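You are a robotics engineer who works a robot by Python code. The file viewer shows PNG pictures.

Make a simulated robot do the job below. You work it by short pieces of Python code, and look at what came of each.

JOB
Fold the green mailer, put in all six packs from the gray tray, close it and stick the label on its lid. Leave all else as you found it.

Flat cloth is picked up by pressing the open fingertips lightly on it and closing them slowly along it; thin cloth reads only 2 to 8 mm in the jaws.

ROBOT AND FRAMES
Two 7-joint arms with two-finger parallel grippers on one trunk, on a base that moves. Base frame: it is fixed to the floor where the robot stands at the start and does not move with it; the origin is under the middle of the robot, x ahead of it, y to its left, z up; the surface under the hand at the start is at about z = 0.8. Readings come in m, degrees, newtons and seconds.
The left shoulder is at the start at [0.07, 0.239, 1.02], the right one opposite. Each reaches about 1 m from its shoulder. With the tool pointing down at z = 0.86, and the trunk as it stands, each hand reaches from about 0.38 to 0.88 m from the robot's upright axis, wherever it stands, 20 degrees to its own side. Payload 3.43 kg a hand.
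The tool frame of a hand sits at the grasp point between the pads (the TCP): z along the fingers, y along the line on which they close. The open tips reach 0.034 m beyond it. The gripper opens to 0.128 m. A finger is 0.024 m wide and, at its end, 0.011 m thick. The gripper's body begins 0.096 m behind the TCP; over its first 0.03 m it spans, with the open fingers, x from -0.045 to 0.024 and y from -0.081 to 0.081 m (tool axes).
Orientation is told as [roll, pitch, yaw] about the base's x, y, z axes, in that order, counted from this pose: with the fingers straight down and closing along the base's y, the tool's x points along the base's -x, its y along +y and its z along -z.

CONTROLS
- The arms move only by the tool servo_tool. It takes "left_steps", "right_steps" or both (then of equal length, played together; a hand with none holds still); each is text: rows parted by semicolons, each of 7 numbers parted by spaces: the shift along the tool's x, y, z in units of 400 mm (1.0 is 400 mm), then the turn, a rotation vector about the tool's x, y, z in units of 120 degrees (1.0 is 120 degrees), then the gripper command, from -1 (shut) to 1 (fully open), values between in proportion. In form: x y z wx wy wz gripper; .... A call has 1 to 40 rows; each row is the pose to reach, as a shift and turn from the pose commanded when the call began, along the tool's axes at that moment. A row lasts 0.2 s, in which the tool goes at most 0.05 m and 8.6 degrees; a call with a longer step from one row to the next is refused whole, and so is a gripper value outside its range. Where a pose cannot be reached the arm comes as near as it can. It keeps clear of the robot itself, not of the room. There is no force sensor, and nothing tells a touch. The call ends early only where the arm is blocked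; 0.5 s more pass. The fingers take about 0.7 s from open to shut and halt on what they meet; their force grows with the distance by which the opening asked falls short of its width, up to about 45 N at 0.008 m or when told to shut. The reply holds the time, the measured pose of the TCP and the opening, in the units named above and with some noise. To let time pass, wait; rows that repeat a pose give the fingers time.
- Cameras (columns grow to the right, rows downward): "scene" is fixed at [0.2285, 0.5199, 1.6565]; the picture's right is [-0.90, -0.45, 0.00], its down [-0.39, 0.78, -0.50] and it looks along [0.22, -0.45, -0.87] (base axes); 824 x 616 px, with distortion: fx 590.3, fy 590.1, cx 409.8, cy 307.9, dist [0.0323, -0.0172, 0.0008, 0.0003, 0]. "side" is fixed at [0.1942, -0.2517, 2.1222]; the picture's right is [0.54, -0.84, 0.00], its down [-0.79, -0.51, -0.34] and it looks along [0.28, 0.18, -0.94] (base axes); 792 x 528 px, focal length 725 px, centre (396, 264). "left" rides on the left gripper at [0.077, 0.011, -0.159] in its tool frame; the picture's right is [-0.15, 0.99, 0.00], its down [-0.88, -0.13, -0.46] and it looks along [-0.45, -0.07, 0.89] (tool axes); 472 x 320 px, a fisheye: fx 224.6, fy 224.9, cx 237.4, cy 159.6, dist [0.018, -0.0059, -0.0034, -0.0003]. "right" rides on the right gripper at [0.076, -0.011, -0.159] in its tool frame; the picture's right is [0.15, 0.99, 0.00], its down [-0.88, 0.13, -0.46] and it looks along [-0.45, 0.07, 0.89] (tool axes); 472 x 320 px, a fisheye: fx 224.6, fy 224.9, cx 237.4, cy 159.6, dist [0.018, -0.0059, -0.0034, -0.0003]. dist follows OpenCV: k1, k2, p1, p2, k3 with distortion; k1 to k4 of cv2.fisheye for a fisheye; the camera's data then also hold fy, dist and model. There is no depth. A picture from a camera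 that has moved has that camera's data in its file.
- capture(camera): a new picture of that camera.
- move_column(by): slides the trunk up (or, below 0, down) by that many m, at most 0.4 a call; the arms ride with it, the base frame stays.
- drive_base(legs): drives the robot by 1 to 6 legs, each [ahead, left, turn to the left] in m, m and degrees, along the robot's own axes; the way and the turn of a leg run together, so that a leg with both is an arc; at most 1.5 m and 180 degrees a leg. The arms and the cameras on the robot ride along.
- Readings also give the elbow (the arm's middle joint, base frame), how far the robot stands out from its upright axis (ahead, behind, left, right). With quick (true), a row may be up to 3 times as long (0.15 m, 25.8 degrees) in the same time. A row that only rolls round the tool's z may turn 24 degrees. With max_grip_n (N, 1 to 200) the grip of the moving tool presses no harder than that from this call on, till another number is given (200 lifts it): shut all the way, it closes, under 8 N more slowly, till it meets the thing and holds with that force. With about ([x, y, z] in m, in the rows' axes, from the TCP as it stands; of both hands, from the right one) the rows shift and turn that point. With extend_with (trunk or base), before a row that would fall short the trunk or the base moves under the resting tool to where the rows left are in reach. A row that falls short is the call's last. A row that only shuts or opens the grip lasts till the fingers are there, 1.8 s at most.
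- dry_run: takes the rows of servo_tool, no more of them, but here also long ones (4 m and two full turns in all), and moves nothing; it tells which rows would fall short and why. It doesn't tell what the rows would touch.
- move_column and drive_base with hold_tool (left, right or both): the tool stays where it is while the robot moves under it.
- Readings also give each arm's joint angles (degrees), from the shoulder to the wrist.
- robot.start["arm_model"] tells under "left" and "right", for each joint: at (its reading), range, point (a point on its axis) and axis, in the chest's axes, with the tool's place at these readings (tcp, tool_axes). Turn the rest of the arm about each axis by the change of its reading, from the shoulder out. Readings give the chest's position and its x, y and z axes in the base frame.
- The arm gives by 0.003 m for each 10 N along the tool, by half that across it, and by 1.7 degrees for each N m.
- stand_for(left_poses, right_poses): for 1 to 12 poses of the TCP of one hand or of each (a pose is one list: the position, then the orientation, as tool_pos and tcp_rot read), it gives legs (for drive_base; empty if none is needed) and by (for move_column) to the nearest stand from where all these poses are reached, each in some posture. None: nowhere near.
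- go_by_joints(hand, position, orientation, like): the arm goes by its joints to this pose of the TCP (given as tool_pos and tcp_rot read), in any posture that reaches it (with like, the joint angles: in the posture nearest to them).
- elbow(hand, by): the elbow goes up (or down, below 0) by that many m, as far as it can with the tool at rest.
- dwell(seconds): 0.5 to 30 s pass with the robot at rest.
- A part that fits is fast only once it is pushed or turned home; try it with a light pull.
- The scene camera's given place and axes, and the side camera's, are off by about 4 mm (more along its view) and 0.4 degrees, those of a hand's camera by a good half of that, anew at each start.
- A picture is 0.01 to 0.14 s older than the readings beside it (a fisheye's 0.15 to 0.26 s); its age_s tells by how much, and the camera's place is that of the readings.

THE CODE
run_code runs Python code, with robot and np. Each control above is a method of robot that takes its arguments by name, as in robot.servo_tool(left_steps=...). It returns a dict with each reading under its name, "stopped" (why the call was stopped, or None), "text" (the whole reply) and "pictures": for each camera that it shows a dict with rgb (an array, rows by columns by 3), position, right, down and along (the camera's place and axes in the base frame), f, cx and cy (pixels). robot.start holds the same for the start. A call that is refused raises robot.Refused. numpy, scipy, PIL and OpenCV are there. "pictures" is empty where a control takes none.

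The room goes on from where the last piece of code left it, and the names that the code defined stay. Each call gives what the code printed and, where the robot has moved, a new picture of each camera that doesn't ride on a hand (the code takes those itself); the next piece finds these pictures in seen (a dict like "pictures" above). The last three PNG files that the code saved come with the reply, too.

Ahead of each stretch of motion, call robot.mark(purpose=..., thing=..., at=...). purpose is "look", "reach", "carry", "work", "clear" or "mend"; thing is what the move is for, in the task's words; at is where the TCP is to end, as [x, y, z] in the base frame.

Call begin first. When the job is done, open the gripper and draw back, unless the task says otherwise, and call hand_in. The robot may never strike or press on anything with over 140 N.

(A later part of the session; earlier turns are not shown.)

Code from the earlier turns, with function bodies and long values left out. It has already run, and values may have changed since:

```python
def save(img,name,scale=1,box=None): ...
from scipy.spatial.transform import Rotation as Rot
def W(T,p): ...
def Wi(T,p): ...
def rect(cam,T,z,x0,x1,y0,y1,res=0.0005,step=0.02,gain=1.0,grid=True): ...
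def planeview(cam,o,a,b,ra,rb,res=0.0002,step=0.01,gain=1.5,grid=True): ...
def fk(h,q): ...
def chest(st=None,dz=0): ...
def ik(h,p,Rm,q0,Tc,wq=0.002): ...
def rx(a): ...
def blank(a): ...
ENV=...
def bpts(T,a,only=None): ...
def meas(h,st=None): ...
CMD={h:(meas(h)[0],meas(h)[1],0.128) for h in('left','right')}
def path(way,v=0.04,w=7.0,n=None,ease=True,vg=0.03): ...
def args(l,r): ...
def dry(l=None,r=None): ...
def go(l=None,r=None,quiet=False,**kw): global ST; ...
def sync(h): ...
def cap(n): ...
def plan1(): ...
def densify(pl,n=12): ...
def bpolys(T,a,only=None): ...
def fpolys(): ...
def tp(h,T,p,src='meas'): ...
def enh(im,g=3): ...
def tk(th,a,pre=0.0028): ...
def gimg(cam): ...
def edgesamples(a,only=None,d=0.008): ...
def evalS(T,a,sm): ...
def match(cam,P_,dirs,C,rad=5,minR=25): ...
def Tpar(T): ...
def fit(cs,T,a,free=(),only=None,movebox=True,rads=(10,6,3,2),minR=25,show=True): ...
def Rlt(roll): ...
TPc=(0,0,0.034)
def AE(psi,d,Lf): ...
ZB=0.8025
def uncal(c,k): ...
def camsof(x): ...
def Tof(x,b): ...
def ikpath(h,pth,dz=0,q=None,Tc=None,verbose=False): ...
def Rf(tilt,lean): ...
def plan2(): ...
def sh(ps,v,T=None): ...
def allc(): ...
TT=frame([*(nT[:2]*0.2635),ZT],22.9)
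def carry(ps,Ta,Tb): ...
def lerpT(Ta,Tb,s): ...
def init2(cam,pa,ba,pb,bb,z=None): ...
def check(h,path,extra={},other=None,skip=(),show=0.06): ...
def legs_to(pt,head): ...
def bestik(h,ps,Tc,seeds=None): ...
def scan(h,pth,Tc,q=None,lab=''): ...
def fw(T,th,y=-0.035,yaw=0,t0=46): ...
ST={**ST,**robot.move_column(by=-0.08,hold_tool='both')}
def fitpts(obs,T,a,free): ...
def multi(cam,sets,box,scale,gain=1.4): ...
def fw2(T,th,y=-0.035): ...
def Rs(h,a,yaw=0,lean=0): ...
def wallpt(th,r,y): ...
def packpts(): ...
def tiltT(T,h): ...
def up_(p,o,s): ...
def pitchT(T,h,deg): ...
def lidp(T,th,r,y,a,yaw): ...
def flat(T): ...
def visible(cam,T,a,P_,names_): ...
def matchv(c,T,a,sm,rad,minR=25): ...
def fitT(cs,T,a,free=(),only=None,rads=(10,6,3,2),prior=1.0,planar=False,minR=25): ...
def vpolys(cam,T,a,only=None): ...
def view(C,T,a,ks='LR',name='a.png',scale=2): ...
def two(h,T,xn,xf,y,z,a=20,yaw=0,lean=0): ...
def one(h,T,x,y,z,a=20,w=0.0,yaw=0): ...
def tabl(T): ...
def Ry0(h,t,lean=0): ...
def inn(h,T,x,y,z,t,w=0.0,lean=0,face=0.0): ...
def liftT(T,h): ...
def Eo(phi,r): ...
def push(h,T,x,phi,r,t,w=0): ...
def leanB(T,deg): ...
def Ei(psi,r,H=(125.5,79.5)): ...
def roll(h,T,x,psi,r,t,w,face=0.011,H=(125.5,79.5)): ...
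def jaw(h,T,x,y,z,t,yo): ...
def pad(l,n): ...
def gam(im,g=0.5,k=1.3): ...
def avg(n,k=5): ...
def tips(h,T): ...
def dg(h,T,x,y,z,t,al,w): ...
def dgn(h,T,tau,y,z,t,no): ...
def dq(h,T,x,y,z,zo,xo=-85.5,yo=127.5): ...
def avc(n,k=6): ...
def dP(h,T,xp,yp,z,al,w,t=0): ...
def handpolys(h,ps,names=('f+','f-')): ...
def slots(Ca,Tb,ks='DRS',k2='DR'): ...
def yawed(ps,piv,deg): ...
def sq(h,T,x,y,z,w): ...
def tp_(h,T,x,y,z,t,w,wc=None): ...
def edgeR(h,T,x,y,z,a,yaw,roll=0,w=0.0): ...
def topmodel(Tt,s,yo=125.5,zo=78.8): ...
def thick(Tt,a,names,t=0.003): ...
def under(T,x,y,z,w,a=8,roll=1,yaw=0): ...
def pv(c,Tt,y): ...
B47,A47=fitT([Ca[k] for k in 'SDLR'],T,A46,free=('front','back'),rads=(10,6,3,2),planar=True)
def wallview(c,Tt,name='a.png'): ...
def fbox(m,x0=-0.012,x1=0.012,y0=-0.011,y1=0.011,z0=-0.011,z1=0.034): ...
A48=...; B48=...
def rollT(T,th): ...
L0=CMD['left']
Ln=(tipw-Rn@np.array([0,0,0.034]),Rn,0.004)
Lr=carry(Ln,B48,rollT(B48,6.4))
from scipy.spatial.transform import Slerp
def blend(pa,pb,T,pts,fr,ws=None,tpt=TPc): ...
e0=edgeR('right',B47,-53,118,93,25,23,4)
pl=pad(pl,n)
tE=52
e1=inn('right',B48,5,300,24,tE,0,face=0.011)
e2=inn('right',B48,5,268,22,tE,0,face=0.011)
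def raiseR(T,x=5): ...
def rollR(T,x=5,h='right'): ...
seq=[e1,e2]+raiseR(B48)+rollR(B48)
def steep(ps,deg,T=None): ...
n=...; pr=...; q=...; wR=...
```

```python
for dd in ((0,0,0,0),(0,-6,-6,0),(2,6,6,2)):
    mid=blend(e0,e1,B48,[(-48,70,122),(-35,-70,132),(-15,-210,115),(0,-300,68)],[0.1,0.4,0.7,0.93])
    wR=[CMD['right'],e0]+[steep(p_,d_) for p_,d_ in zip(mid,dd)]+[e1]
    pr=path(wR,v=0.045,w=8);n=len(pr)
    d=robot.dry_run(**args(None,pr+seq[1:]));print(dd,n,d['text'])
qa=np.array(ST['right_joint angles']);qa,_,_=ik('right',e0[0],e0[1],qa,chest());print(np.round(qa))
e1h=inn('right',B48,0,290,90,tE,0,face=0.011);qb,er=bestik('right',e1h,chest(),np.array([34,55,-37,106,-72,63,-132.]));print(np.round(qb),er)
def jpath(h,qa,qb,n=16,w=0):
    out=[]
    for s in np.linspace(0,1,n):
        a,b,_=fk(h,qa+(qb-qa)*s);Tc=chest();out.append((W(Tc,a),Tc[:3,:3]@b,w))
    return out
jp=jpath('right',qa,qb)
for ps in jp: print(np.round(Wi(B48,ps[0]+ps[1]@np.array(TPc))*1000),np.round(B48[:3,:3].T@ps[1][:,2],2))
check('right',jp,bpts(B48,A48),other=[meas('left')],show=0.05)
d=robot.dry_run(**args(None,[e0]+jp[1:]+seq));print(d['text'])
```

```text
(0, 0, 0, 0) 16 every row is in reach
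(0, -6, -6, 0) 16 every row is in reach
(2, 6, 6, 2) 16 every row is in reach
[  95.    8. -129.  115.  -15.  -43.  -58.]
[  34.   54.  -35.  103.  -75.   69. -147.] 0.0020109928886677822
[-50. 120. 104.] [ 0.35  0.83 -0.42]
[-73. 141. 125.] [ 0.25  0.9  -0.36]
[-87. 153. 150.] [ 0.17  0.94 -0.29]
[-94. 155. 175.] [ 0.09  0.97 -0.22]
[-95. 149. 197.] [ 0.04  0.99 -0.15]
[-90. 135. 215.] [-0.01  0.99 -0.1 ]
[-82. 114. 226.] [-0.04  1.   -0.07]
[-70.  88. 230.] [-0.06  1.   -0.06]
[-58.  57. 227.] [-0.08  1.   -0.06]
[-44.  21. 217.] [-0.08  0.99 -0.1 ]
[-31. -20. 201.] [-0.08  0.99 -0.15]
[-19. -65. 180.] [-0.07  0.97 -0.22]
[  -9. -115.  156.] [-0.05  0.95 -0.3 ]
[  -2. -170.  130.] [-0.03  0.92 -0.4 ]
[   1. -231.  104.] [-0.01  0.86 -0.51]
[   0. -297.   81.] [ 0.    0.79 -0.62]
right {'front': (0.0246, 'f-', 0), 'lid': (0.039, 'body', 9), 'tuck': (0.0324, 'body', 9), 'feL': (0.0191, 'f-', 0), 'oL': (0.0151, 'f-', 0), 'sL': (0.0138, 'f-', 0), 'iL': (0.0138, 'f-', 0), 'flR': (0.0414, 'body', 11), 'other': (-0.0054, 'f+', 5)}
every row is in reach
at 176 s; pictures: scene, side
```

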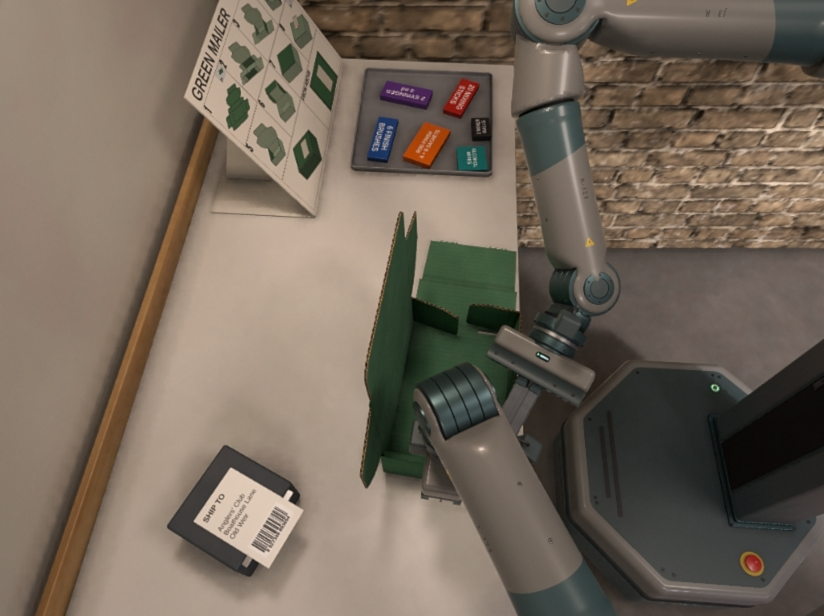

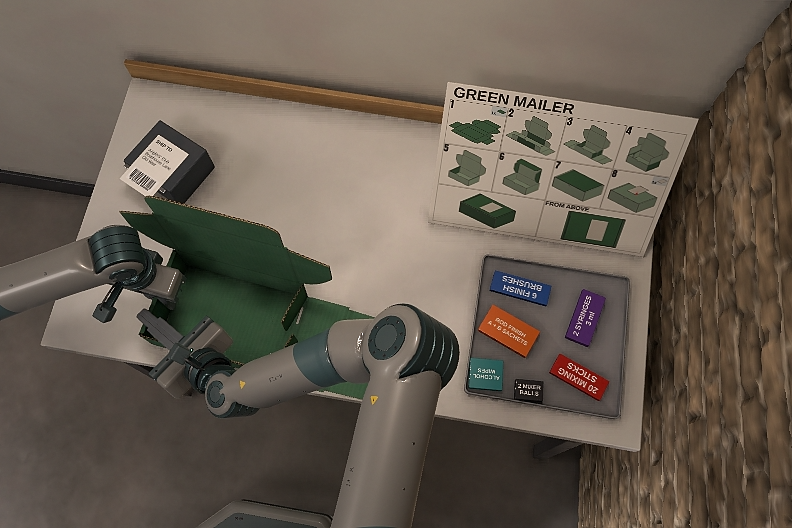

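```python
e00=edgeR('right',B47,-53,120.5,82,25,23,4);e0=edgeR('right',B47,-54,112,93,25,23,4)
mid=blend(e0,e1,B48,[(-54,55,114),(-40,-70,132),(-15,-210,116),(0,-301,70)],[0.08,0.38,0.7,0.93])
wR=[e00,e0]+mid+[e1]
pr=[e00]+path(wR,v=0.045,w=8);n=len(pr);print(n)
pl=pad([L0]*4+path([L0,Lr],n=7),n)
check('right',pr[2:],bpts(B48,A48),other=pl[2:],show=0.03);check('right',pr[6:],bpts(rollT(B48,6.4),A48),other=pl[6:],show=0.03)
print(robot.dry_run(**args(pl,pr))['text'])
robot.mark(purpose='reach',thing='green mailer, right side flap (left hand tips the box)',at=[float(v) for v in pr[-1][0]])
go(pl,pr)
Ca={k:avc(n,3) for k,n in zip('SDLR',['scene','side','left','right'])}
Bt,At=fitT([Ca[k] for k in 'SDLR'],rollT(B48,6),A48,free=('front','back','feR','beR','oR'))
print('flap end in B48',np.round(Wi(B48,W(Bt,blank(At)['iR']))*1000,1));print(tp('right',B48,(0,0.011,0.034)))
view(Ca,Bt,At,'LR','b.png')
```

```text
17
right {'table': (0.0089, '', 14), 'tray': (0.0172, 'body', 14), 'front': (0.0289, 'f-', 0), 'iR': (0.0242, 'f+', 14), 'other': (0.0192, 'f+', 1)}
right {'table': (0.0089, '', 10), 'tray': (0.0172, 'body', 10), 'feR': (0.018, 'f-', 2), 'iR': (0.0145, 'f+', 9)}
every row is in reach
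left pos [0.2791 0.3225 0.8517] err mm(box) [-0.3  0.9  1.1] rot err [ 0.09 -0.2  -0.22] w 0.0092 q [ 66.  40. -73. 100.  75. -90.  51.] elb [-0.0294, 0.5029, 1.0766]
right pos [ 0.4247 -0.1144  0.8383] err mm(box) [ 3.   0.9 -0.5] rot err [ 0.    0.1  -0.02] w 0.0 q [  60.   62.  -84.   97.  -52.   46. -168.] elb [0.29, -0.5522, 1.1032]
t 180.6 chest [-0.1905, -0.1016, 1.211]
fitT [-1.4  1.2 -3.6  1.3 -0.1 -0.1] {'front': 90.0, 'back': 88.1, 'feR': 83.0, 'beR': 100.2, 'oR': 1.6} [171, 281, 139, 228] 0.31
flap end in B48 [[ -80.9 -208.7   29.1]
 [ -77.1 -284.7   37.5]
 [  73.9 -285.1   37.7]
 [  77.1 -209.    29.4]]
[   8.  -299.1   23.5]
at 181 s; pictures: scene, side, b.png
```

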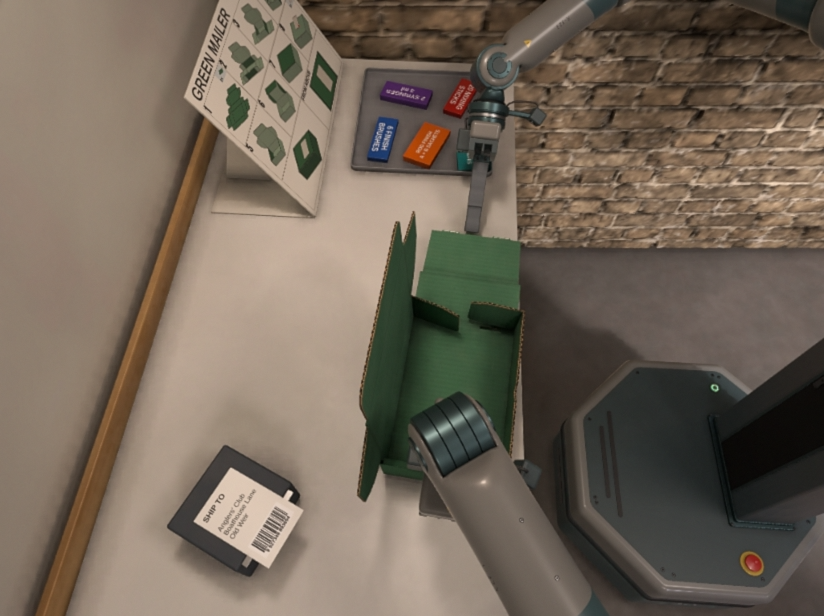

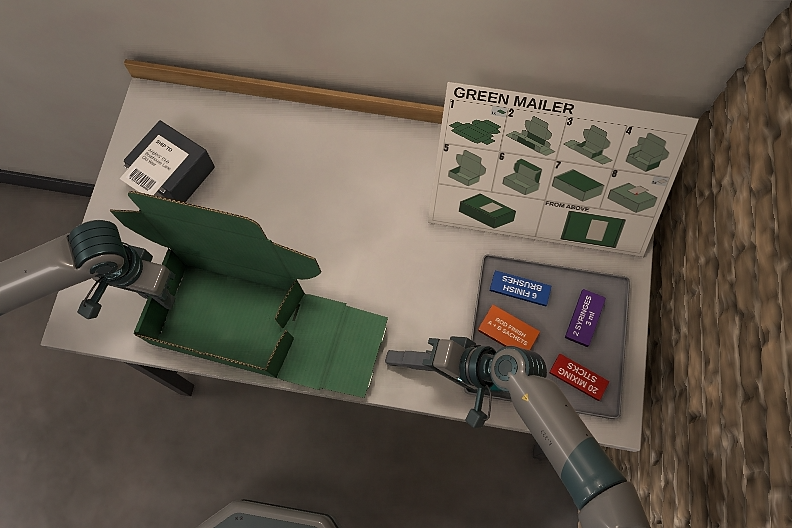

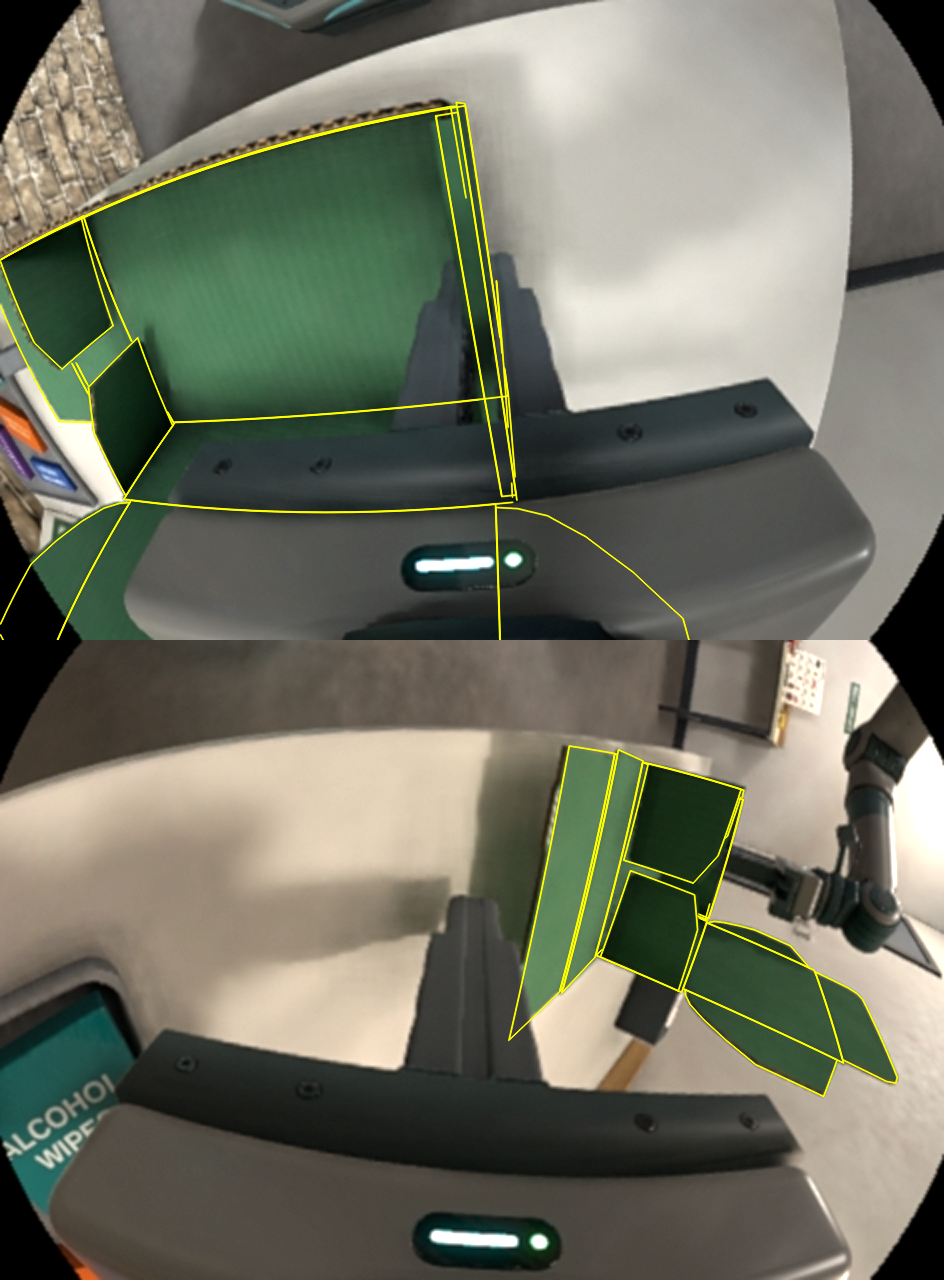

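```python
wR=[CMD['right'],inn('right',B48,4,274,24,tE,0,face=0.011)]+raiseR(B48,4)[:-1]+[push('right',B48,4,89,136,48)]
pr=path(wR,v=0.022,w=7);n=len(pr);print(n)
Lb=(L0[0],Rot.from_matrix([Ln[1],L0[1]]).mean().as_matrix(),0.004);tw=L0[0]+L0[1]@np.array(TPc);Lb=(tw-Lb[1]@np.array(TPc),Lb[1],0.004)
pl=pad([Lr]*2+path([Lr,Lb],n=6),n)
check('right',pr,bpts(B48,A48,only=['lid','flR','tuck','back','front','feR','beR']),other=pl,show=0.04)
print(robot.dry_run(**args(pl,pr))['text'])
robot.mark(purpose='work',thing='green mailer, right side flap: fold it up',at=[float(v) for v in pr[-1][0]])
go(pl,pr)
Ca={k:avc(n,3) for k,n in zip('SDLR',['scene','side','left','right'])}
B49,A49=fitT([Ca[k] for k in 'SDLR'],B48,{**At,'oR':89,'feR':89},free=('front','back','feR','beR','oR','sR'))
print(np.round(Wi(B48,W(B49,blank(A49)['base']))*1000,1));print(tp('right',B49,(0,0.011,0.034)))
view(Ca,B49,A49,'LR','b.png')
```

```text
12
right {'table': (0.0089, '', 0), 'tray': (0.0173, 'body', 0)}
every row is in reach
left pos [0.2825 0.3177 0.8518] err mm(box) [1.5 1.4 1.5] rot err [-1.31 -0.16 -0.12] w 0.0092 q [ 68.  37. -76. 101.  72. -94.  55.] elb [-0.0085, 0.494, 1.08]
right pos [0.3705 0.045  0.9559] err mm(box) [-0.  -0.8  2.9] rot err [-0.11 -0.3  -0.32] w 0.0 q [  83.   49.  -96.  111.  -73.   38. -125.] elb [0.3611, -0.4515, 1.1698]
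t 183.7 chest [-0.1917, -0.1014, 1.2068]
fitT [-0.8  0.5 -2.9  0.2 -0.7 -0. ] {'front': 90.9, 'back': 87.4, 'feR': 82.7, 'beR': 104.5, 'oR': 101.0, 'sR': -23.9} [156, 274, 121, 214] 0.37
[[ -81.9 -124.9   -4.3]
 [  81.1 -125.1   -2.4]
 [  81.3  125.9   -1.4]
 [ -81.7  126.1   -3.3]]
[   6.8 -131.6  142.1]
at 184 s; pictures: scene, side, b.png
```

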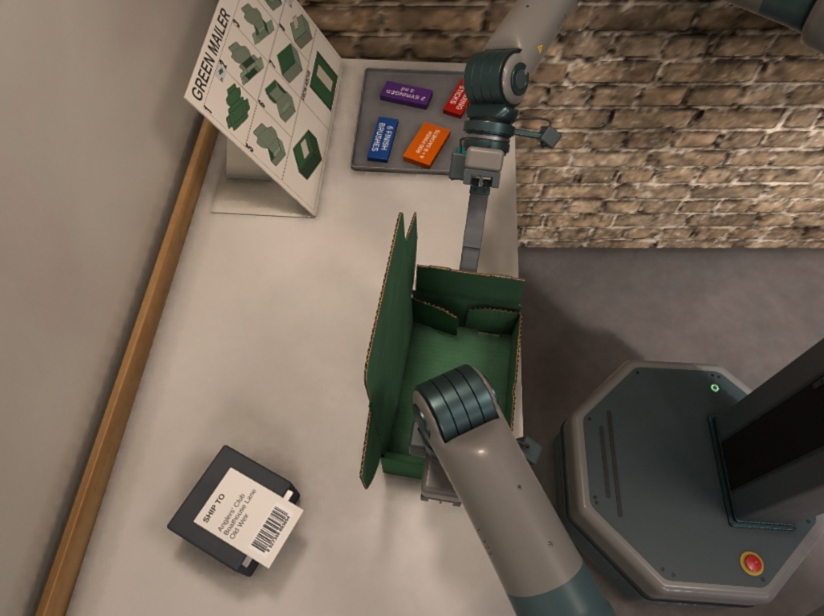

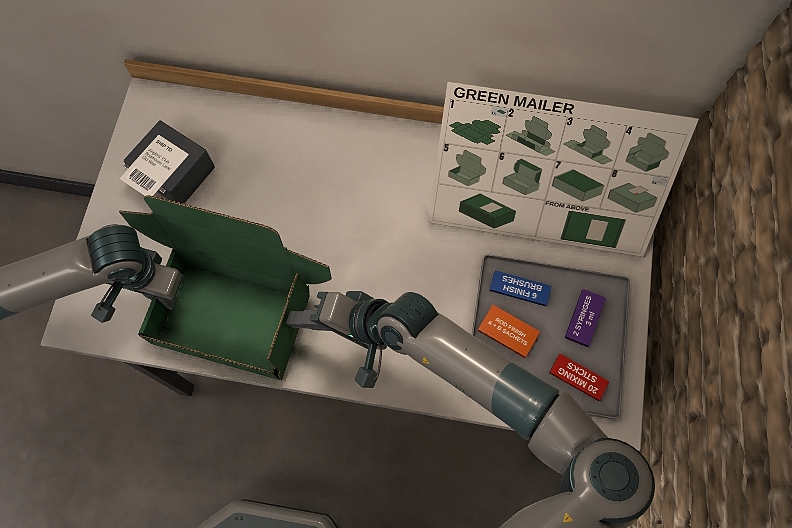

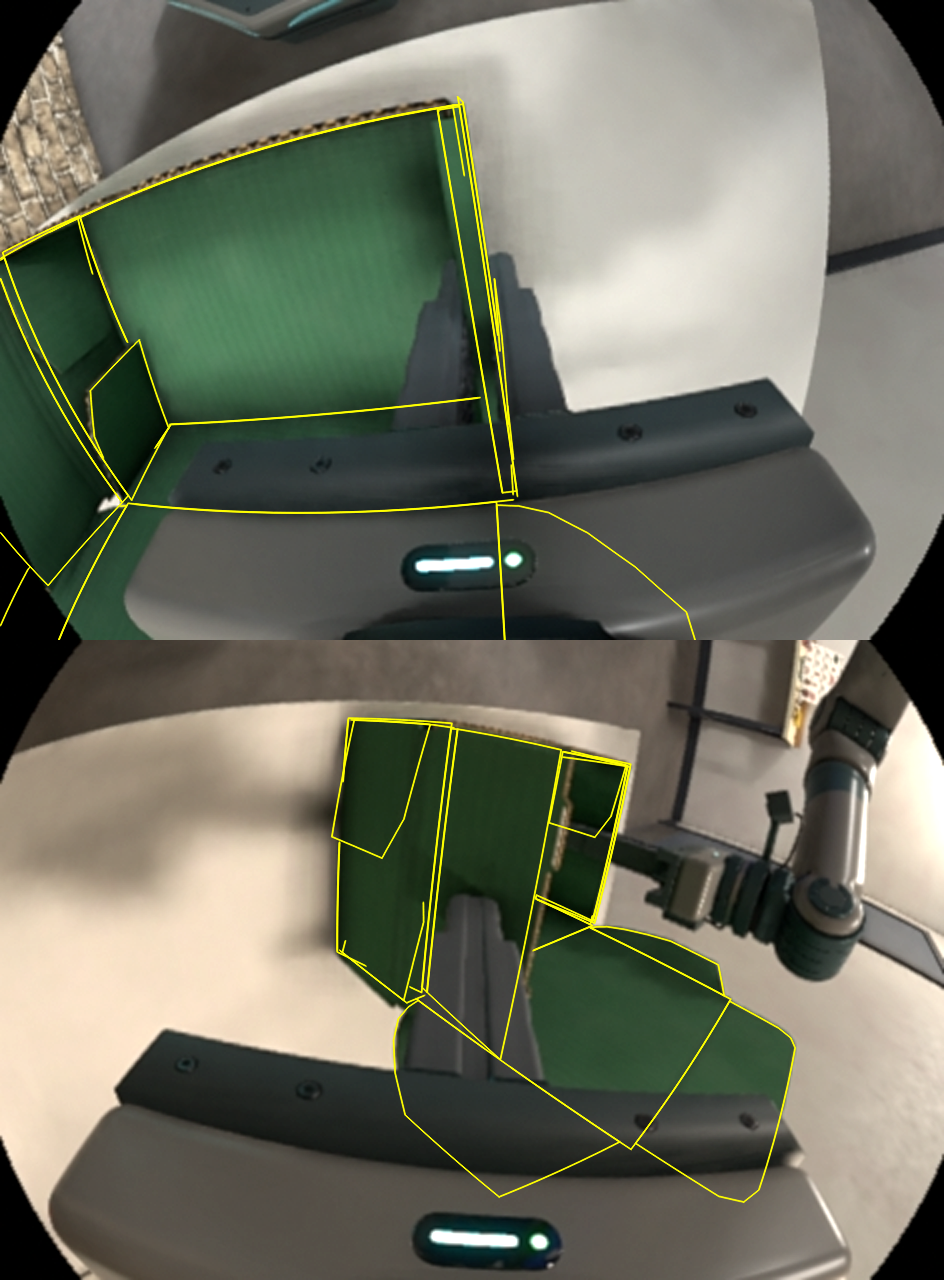

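```python
B49,A49=fitT([Ca[k] for k in 'SDLR'],B48,{**At,'oR':88,'feR':89,'beR':100,'sR':0},free=('front','back','oR','beR'),planar=True,rads=(4,3,2));B49[2,3]=ZB
print(tp('right',B49,(0,0.011,0.034)),tp('right',B49,(0,0.011,0.034),'cmd'))
T=B49;h='right';x=4
wR=[CMD['right'],roll(h,T,x,20,58,43,0),roll(h,T,x,42,58,35,12,face=0.010),roll(h,T,x,62,58,27,44,face=0.005),jaw(h,T,x,67,98,20,139),jaw(h,T,x,64.5,86,17,137),jaw(h,T,x,65.5,74,14,134)]
pr=path(wR,v=0.016,w=5,vg=0.012);print(len(pr))
for ps in pr:
    w=ps[2]/2;print('in',np.round(Wi(T,ps[0]+ps[1]@np.array([0,w,0.034]))*1000),'back',np.round(Wi(T,ps[0]+ps[1]@np.array([0,w+0.011,0.034]))*1000),'out',np.round(Wi(T,ps[0]+ps[1]@np.array([0,-w,0.034]))*1000),round(ps[2]*1000))
check('right',pr,bpts(T,A49,only=['lid','flR','tuck','back','front']),other=[meas('left')],show=0.04)
check('right',pr,bpts(T,{**A49,'oR':90},only=['oR']),skip=('f+','f+u'),show=0.04)
print(robot.dry_run(**args(None,pr))['text'])
view(Ca,B49,A49,'LR','b.png')
```

```text
fitT [-0.7  0.6 -3.   0.4  0.   0. ] {'front': 90.2, 'back': 88.1, 'oR': 89.2, 'beR': 273.8} [150, 235, 126, 222] 0.43
[   5.  -132.4  138.8] [   4.7 -131.5  135.9]
11
in [   4. -131.  128.] back [   4. -123.  136.] out [   4. -131.  128.] 0
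in [   4. -116.  128.] back [   4. -108.  135.] out [   4. -116.  128.] 0
in [   4. -103.  123.] back [  4. -95. 130.] out [   4. -108.  119.] 6
in [  4. -94. 117.] back [  4. -85. 123.] out [   4. -108.  107.] 17
in [  4. -87. 112.] back [  4. -78. 118.] out [   4. -112.   98.] 29
in [  4. -82. 108.] back [  4. -72. 113.] out [   4. -117.   89.] 40
in [  4. -77. 106.] back [  4. -67. 110.] out [   4. -124.   83.] 52
in [  4. -72. 104.] back [  4. -62. 108.] out [   4. -131.   78.] 64
in [  4. -67. 100.] back [  4. -57. 104.] out [   4. -138.   73.] 76
in [  4. -64.  82.] back [  4. -54.  85.] out [   4. -136.   61.] 75
in [  4. -65.  74.] back [  4. -55.  77.] out [   4. -134.   57.] 71
right {'lid': (0.0396, 'body', 10), 'tuck': (0.037, 'wrist', 10), 'flR': (0.039, 'body', 10)}
right {'oR': (0.0026, 'f-', 6)}
every row is in reach
at 184 s; pictures: scene, side, b.png
```

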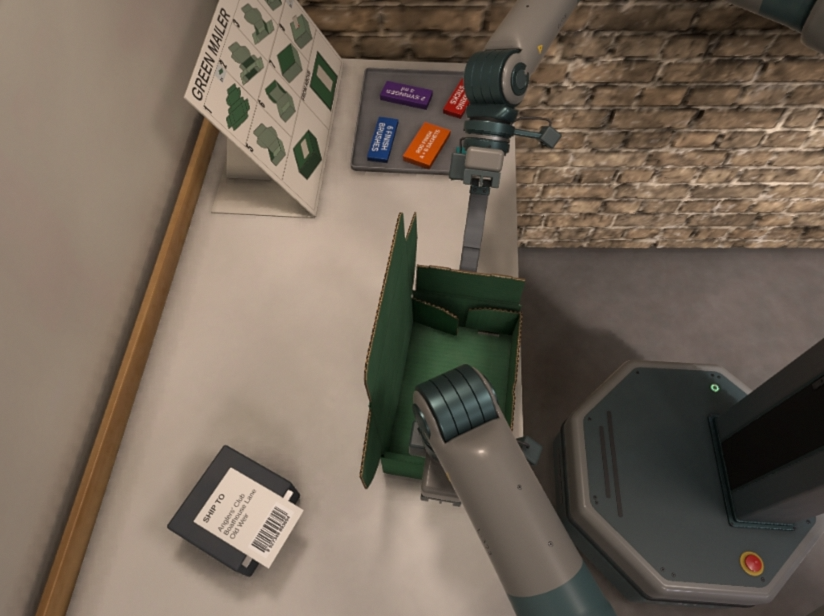

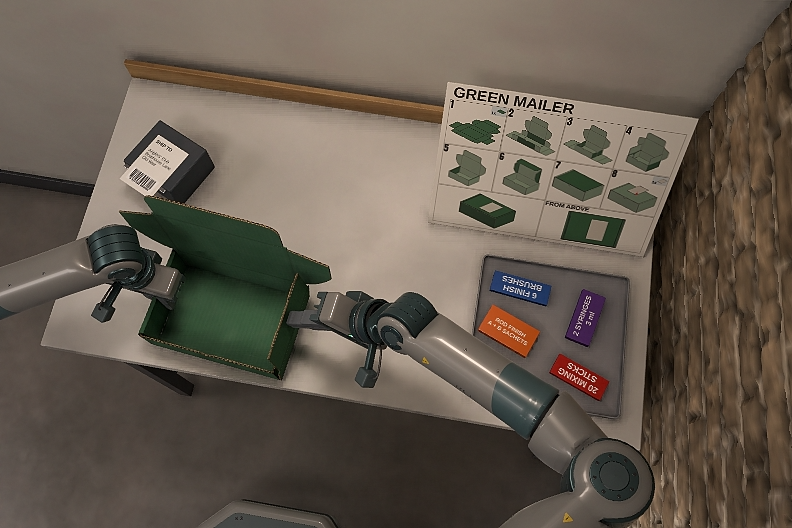

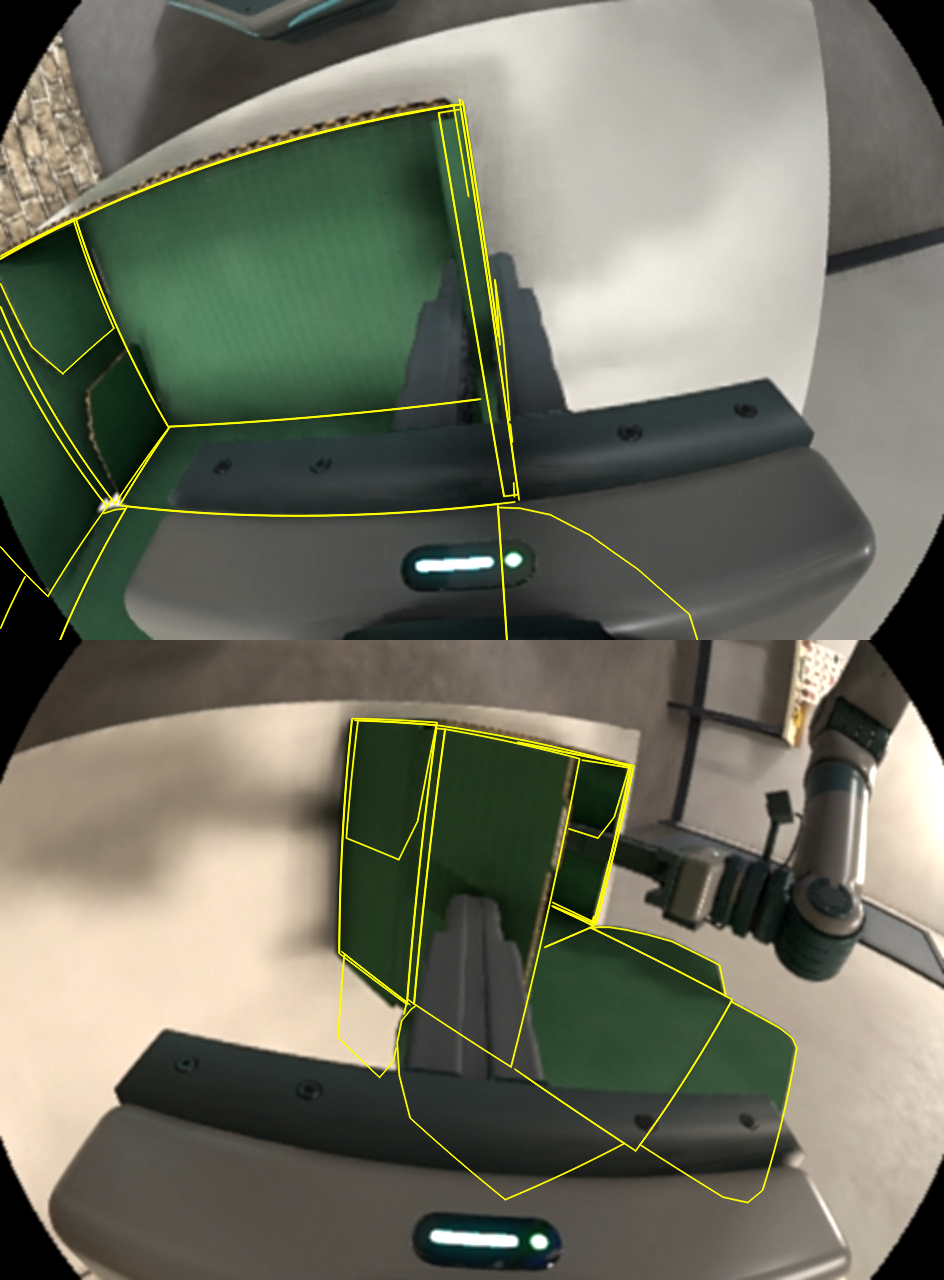

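```python
A49['beR']=101
wR=[CMD['right'],roll(h,T,x,15,59,42,28),roll(h,T,x,30,61,36,52),roll(h,T,x,50,63,28,64),roll(h,T,x,70,66,21,72),jaw(h,T,x,67,86,17,138),jaw(h,T,x,67.5,74,14,135)]
pr=path(wR,v=0.016,w=5,vg=0.016);print(len(pr))
for ps in pr:
    w=ps[2]/2;print('in',np.round(Wi(T,ps[0]+ps[1]@np.array([0,w,0.034]))*1000),'back',np.round(Wi(T,ps[0]+ps[1]@np.array([0,w+0.011,0.034]))*1000),'out',np.round(Wi(T,ps[0]+ps[1]@np.array([0,-w,0.034]))*1000),round(ps[2]*1000))
c1=check('right',pr,bpts(T,A49,only=['lid','flR','tuck','back','front']),other=[meas('left')],show=0.04)
c2=check('right',pr,bpts(T,{**A49,'oR':90},only=['oR']),skip=('f+','f+u'),show=0.04)
print(robot.dry_run(**args(None,pr))['text'])
if c2['oR'][0]>0.006:
    robot.mark(purpose='work',thing='green mailer, right inner wall: roll it over the ears',at=[float(v) for v in pr[-1][0]])
    go(None,pr);tips('right',T)
    Ca={k:avc(n,3) for k,n in zip('SDLR',['scene','side','left','right'])}
    view(Ca,B49,{**A49,'oR':90,'sR':40,'iR':60},'LR','b.png')
```

```text
9
in [   4. -133.  129.] back [   4. -126.  137.] out [   4. -139.  123.] 9
in [   4. -124.  130.] back [   4. -116.  137.] out [   4. -141.  113.] 24
in [   4. -114.  130.] back [   4. -106.  137.] out [   4. -145.  104.] 40
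in [   4. -104.  126.] back [  4. -95. 133.] out [   4. -149.   95.] 54
in [  4. -93. 120.] back [  4. -84. 126.] out [   4. -147.   90.] 61
in [  4. -83. 112.] back [  4. -73. 116.] out [   4. -144.   83.] 68
in [  4. -73.  99.] back [  4. -63. 102.] out [   4. -141.   74.] 73
in [  4. -66.  82.] back [  4. -56.  85.] out [   4. -137.   62.] 74
in [  4. -67.  74.] back [  4. -57.  77.] out [   4. -135.   57.] 70
right {'lid': (0.0396, 'body', 8), 'tuck': (0.037, 'wrist', 8), 'flR': (0.039, 'body', 8)}
right {'oR': (0.0095, 'f-', 8)}
every row is in reach
left pos [0.2823 0.3179 0.8518] err mm(box) [1.4 1.6 1.5] rot err [-1.31 -0.16 -0.12] w 0.0092 q [ 67.  37. -76. 101.  72. -94.  55.] elb [-0.0083, 0.4945, 1.0783]
right pos [0.3558 0.0996 0.9013] err mm(box) [3.  0.9 0.2] rot err [-0.11 -0.2  -0.23] w 0.0694 q [  95.   25. -109.  103.  -88.   59.  -98.] elb [0.3945, -0.2805, 1.2351]
t 186.3 chest [-0.1914, -0.1, 1.2126]
inner pad tip [  7.3 -66.6  74.1] outer [   7.1 -134.    57.5]
at 186 s; pictures: scene, side, b.png
```

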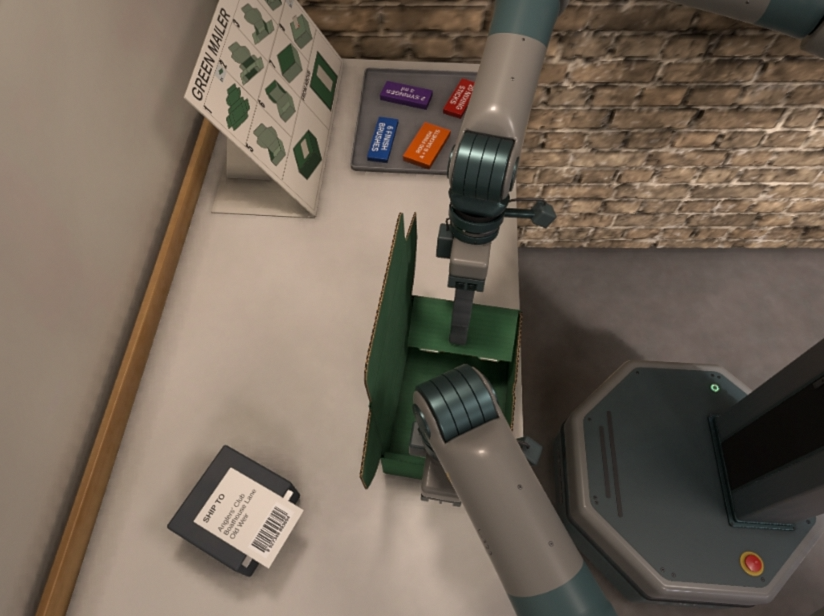

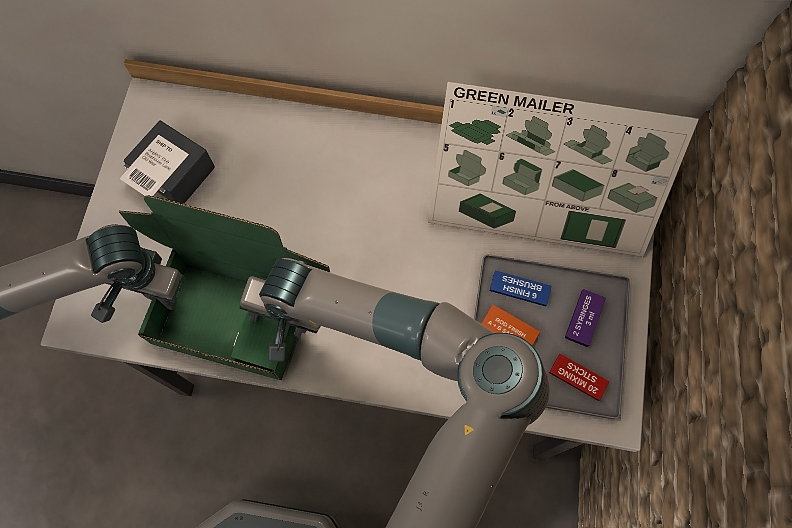

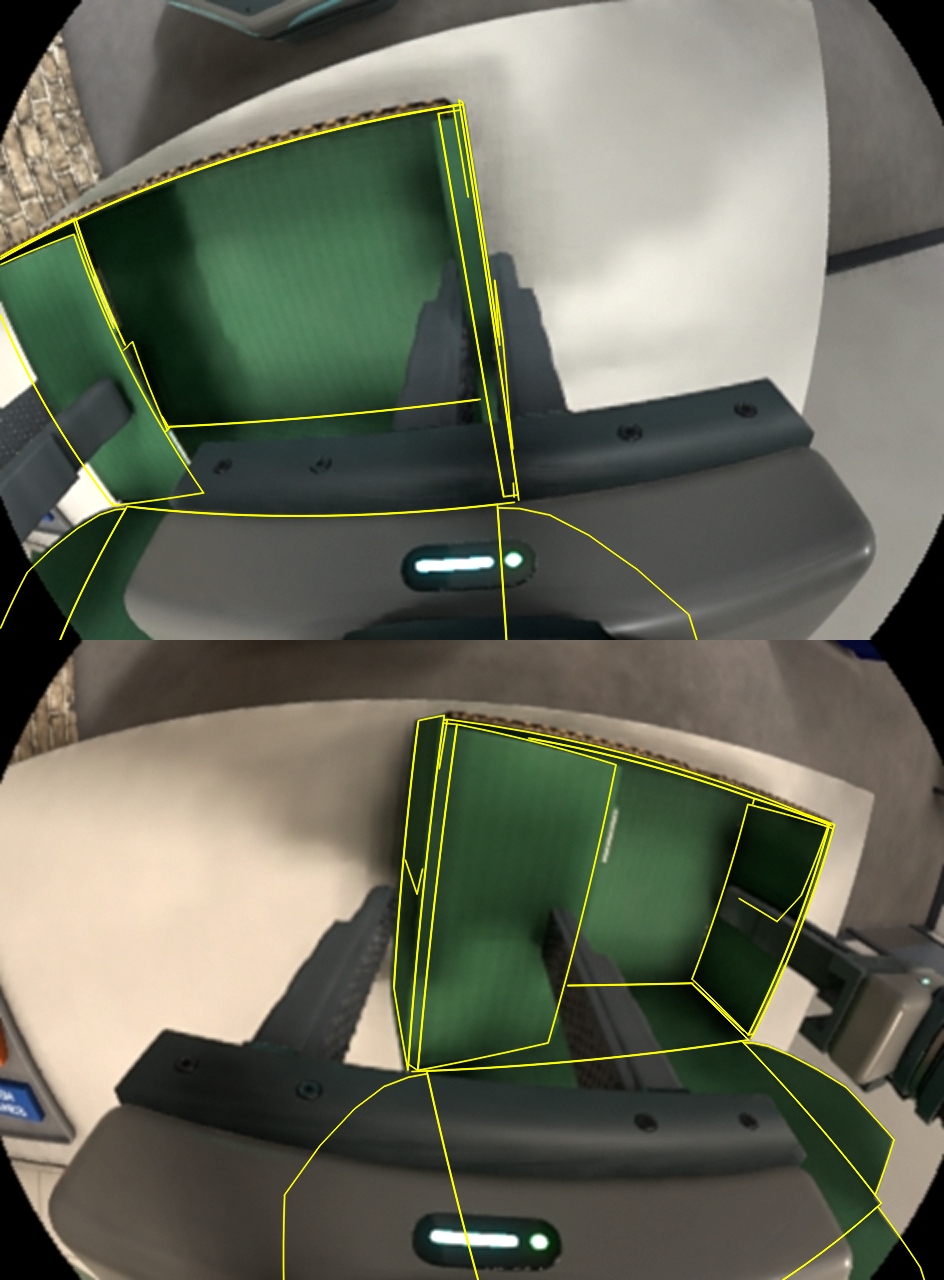

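```python
x=2
wR=[CMD['right'],jaw(h,T,x+1,72,61,10,133),jaw(h,T,x,82,45,5,132),jaw(h,T,x,95,33,1,132),jaw(h,T,x,108,25.5,-2,131.5),tp_(h,T,x,118.8,22,-3,11.5,9.3)]
pr=path(wR,v=0.012,w=4,vg=0.011);print(len(pr),[round(p_[2]*1000,1) for p_ in pr])
pr=[p_ for p_ in pr[:-1] if p_[2]>pr[-1][2]+0.0035]+[pr[-1]]
check('right',pr,bpts(T,A49,only=['lid','flR','tuck','back','front']),other=[meas('left')],show=0.04)
print(robot.dry_run(**args(None,pr))['text'])
robot.mark(purpose='work',thing='green mailer, right inner wall: fold it down against the ears',at=[float(v) for v in pr[-1][0]])
go(None,pr);tips('right',T);tips('left',T)
Ca={k:avc(n,4) for k,n in zip('SDLR',['scene','side','left','right'])}
B50,A50=fitT([Ca[k] for k in 'SDLR'],B49,{**A49,'oR':90,'sR':65,'iR':115,'feR':90,'beR':90},free=('front','back'),planar=True,rads=(4,3,2));B50[2,3]=ZB
view(Ca,B50,A50,'LR','b.png')
def wallviewR(c,Tt):
    return np.vstack([planeview(c,W(Tt,np.array([0,-0.118,0])),-Tt[:3,0],Tt[:3,2],(-0.09,0.09),rb,res=0.00015,step=0.005,gain=2.2) for rb in ((0.065,0.1),(-0.012,0.025))])
save(np.vstack([wallviewR(Ca['L'],B50),wallviewR(Ca['S'],B50),wallview(Ca['R'],B50)]),'a.png')
```

```text
8 [np.float64(66.2), np.float64(59.1), np.float64(50.9), np.float64(41.4), np.float64(32.0), np.float64(22.5), np.float64(13.1), np.float64(9.3)]
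right {'table': (0.0237, '', 7), 'lid': (0.0374, 'wrist', 6), 'tuck': (0.0374, 'wrist', 0), 'flR': (0.0374, 'wrist', 7)}
every row is in reach
left pos [0.2807 0.3197 0.8512] err mm(box) [0.5 3.9 0.9] rot err [-1.31 -0.16  0.08] w 0.0092 q [ 68.  37. -76. 100.  72. -94.  55.] elb [-0.0089, 0.4944, 1.0804]
right pos [0.3565 0.0937 0.8706] err mm(box) [ 4.2  8.3 11.8] rot err [ 2.9  -0.19 -0.12] w 0.0212 q [  96.   17. -114.   97.  -87.   67.  -95.] elb [0.3836, -0.2193, 1.2382]
t 188.2 chest [-0.1929, -0.0985, 1.2087]
inner pad tip [   6.  -103.8   34.1] outer [   6.  -125.    34.1]
inner pad tip [  1.4 119.9  14.6] outer [  1.4 129.1  14.8]
fitT [ 0.5  2.2  0.  -0.   0.   0.1] {'front': 90.5, 'back': 88.3} [133, 177, 140, 89] 0.46
at 188 s; pictures: scene, side, b.png, a.png
```

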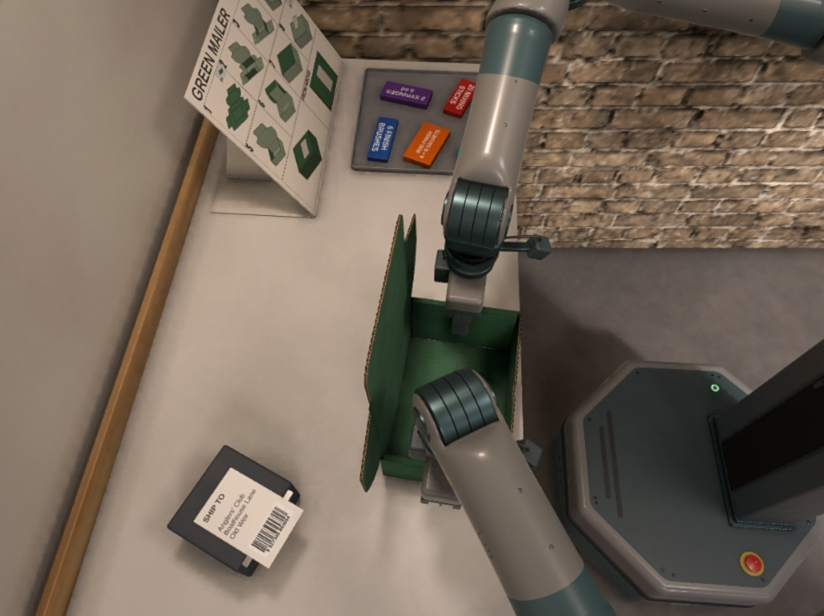

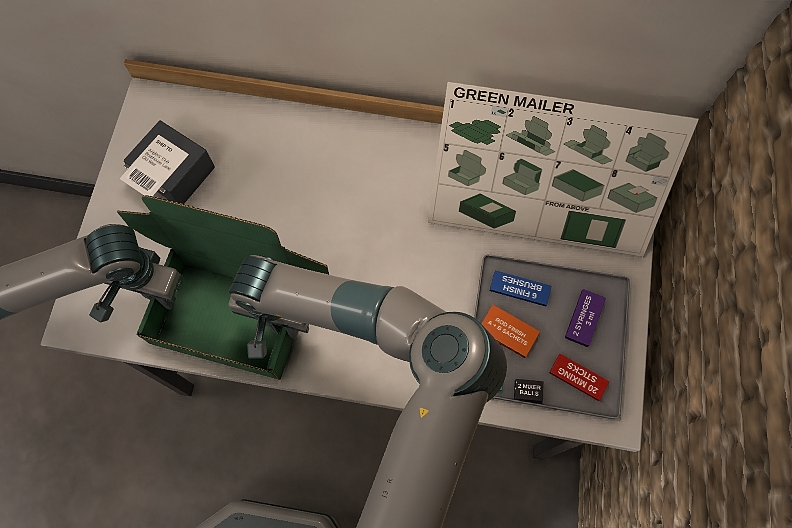

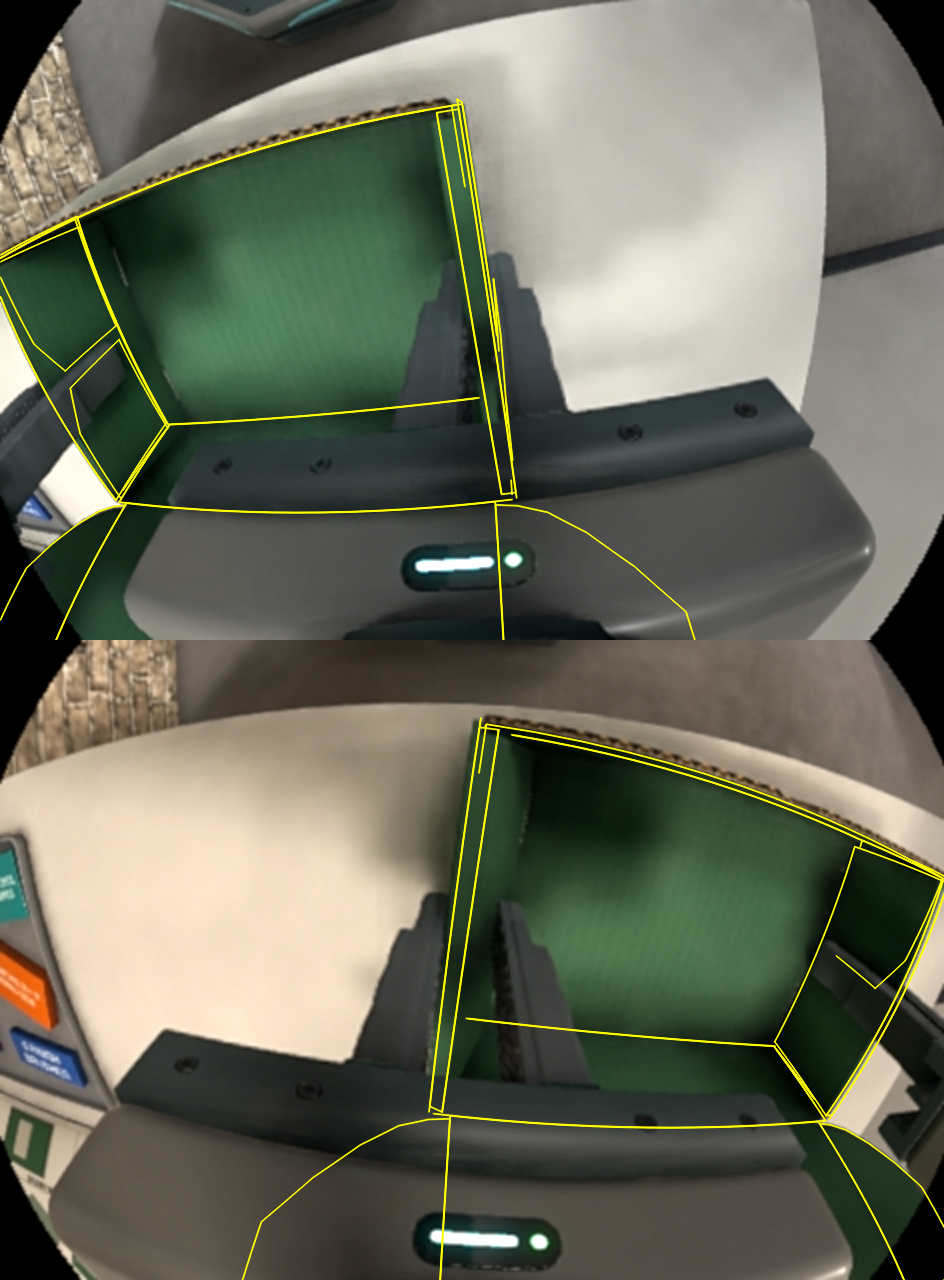

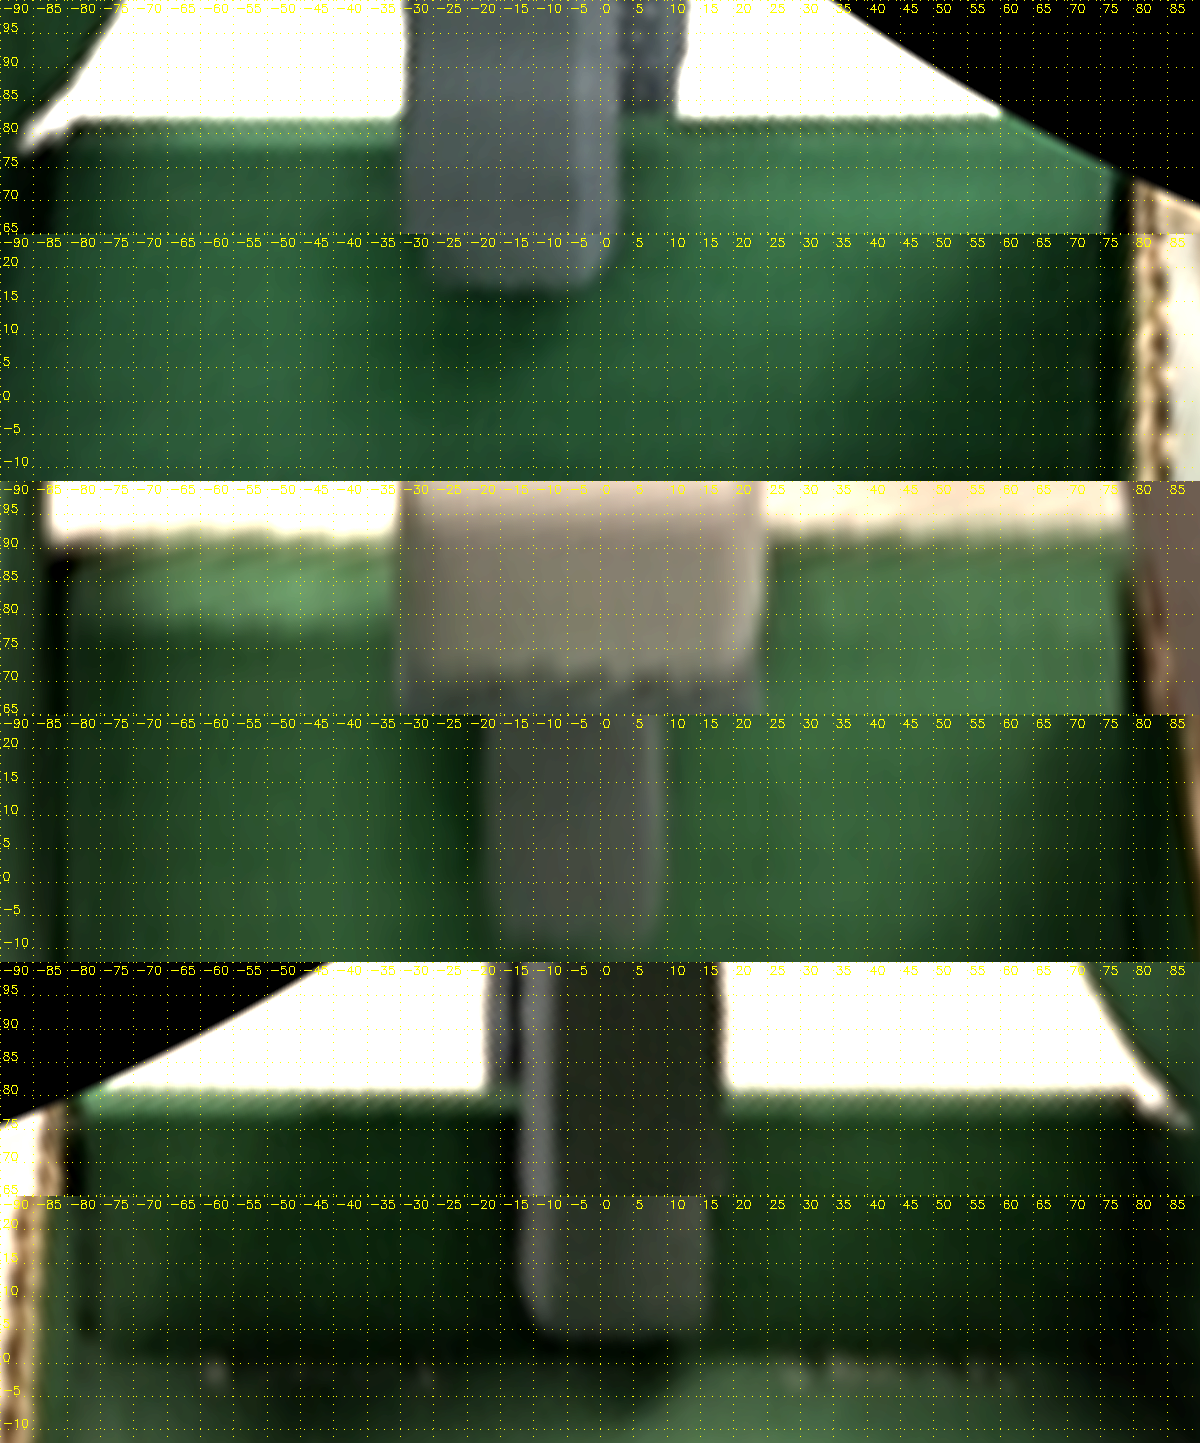

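```python
T=B50;print(tp('right',T,(0,0.0106,0.034)))
p1=jaw(h,T,3,105.5,36,0,131.5)
pr=path([CMD['right'],p1],n=2,ease=False);pr=[(pr[0][0],pr[0][1],p1[2]),p1]
robot.mark(purpose='mend',thing='green mailer, right inner wall: ease the load off its foot',at=[float(v) for v in pr[-1][0]])
go(None,pr);tips('right',T);tips('left',T)
Ca={k:avc(n,4) for k,n in zip('SDLR',['scene','side','left','right'])}
view(Ca,B50,A50,'LR','b.png')
save(np.hstack([rect(Ca[k],T,0.0,-0.09,0.09,-0.14,-0.07,res=0.0002,step=0.01,gain=2.5) for k in 'SLR']),'a.png')
```

```text
[   5.3 -106.    34.1]
left pos [0.2818 0.3169 0.8515] err mm(box) [0.6 0.9 1.2] rot err [-1.3  -0.06 -0.12] w 0.0092 q [ 68.  37. -76. 101.  72. -94.  55.] elb [-0.0059, 0.4911, 1.0803]
right pos [0.3551 0.0921 0.8714] err mm(box) [ 0.4  0.8 -1.1] rot err [-0.31 -0.19 -0.13] w 0.0267 q [  96.   17. -114.   98.  -87.   67.  -95.] elb [0.3812, -0.2197, 1.2413]
t 189.1 chest [-0.19, -0.0992, 1.2089]
inner pad tip [   3.5 -104.5   34.8] outer [   3.5 -131.2   35. ]
inner pad tip [  1.2 114.7  14.9] outer [  1.2 123.9  15.1]
at 189 s; pictures: scene, side, b.png, a.png
```

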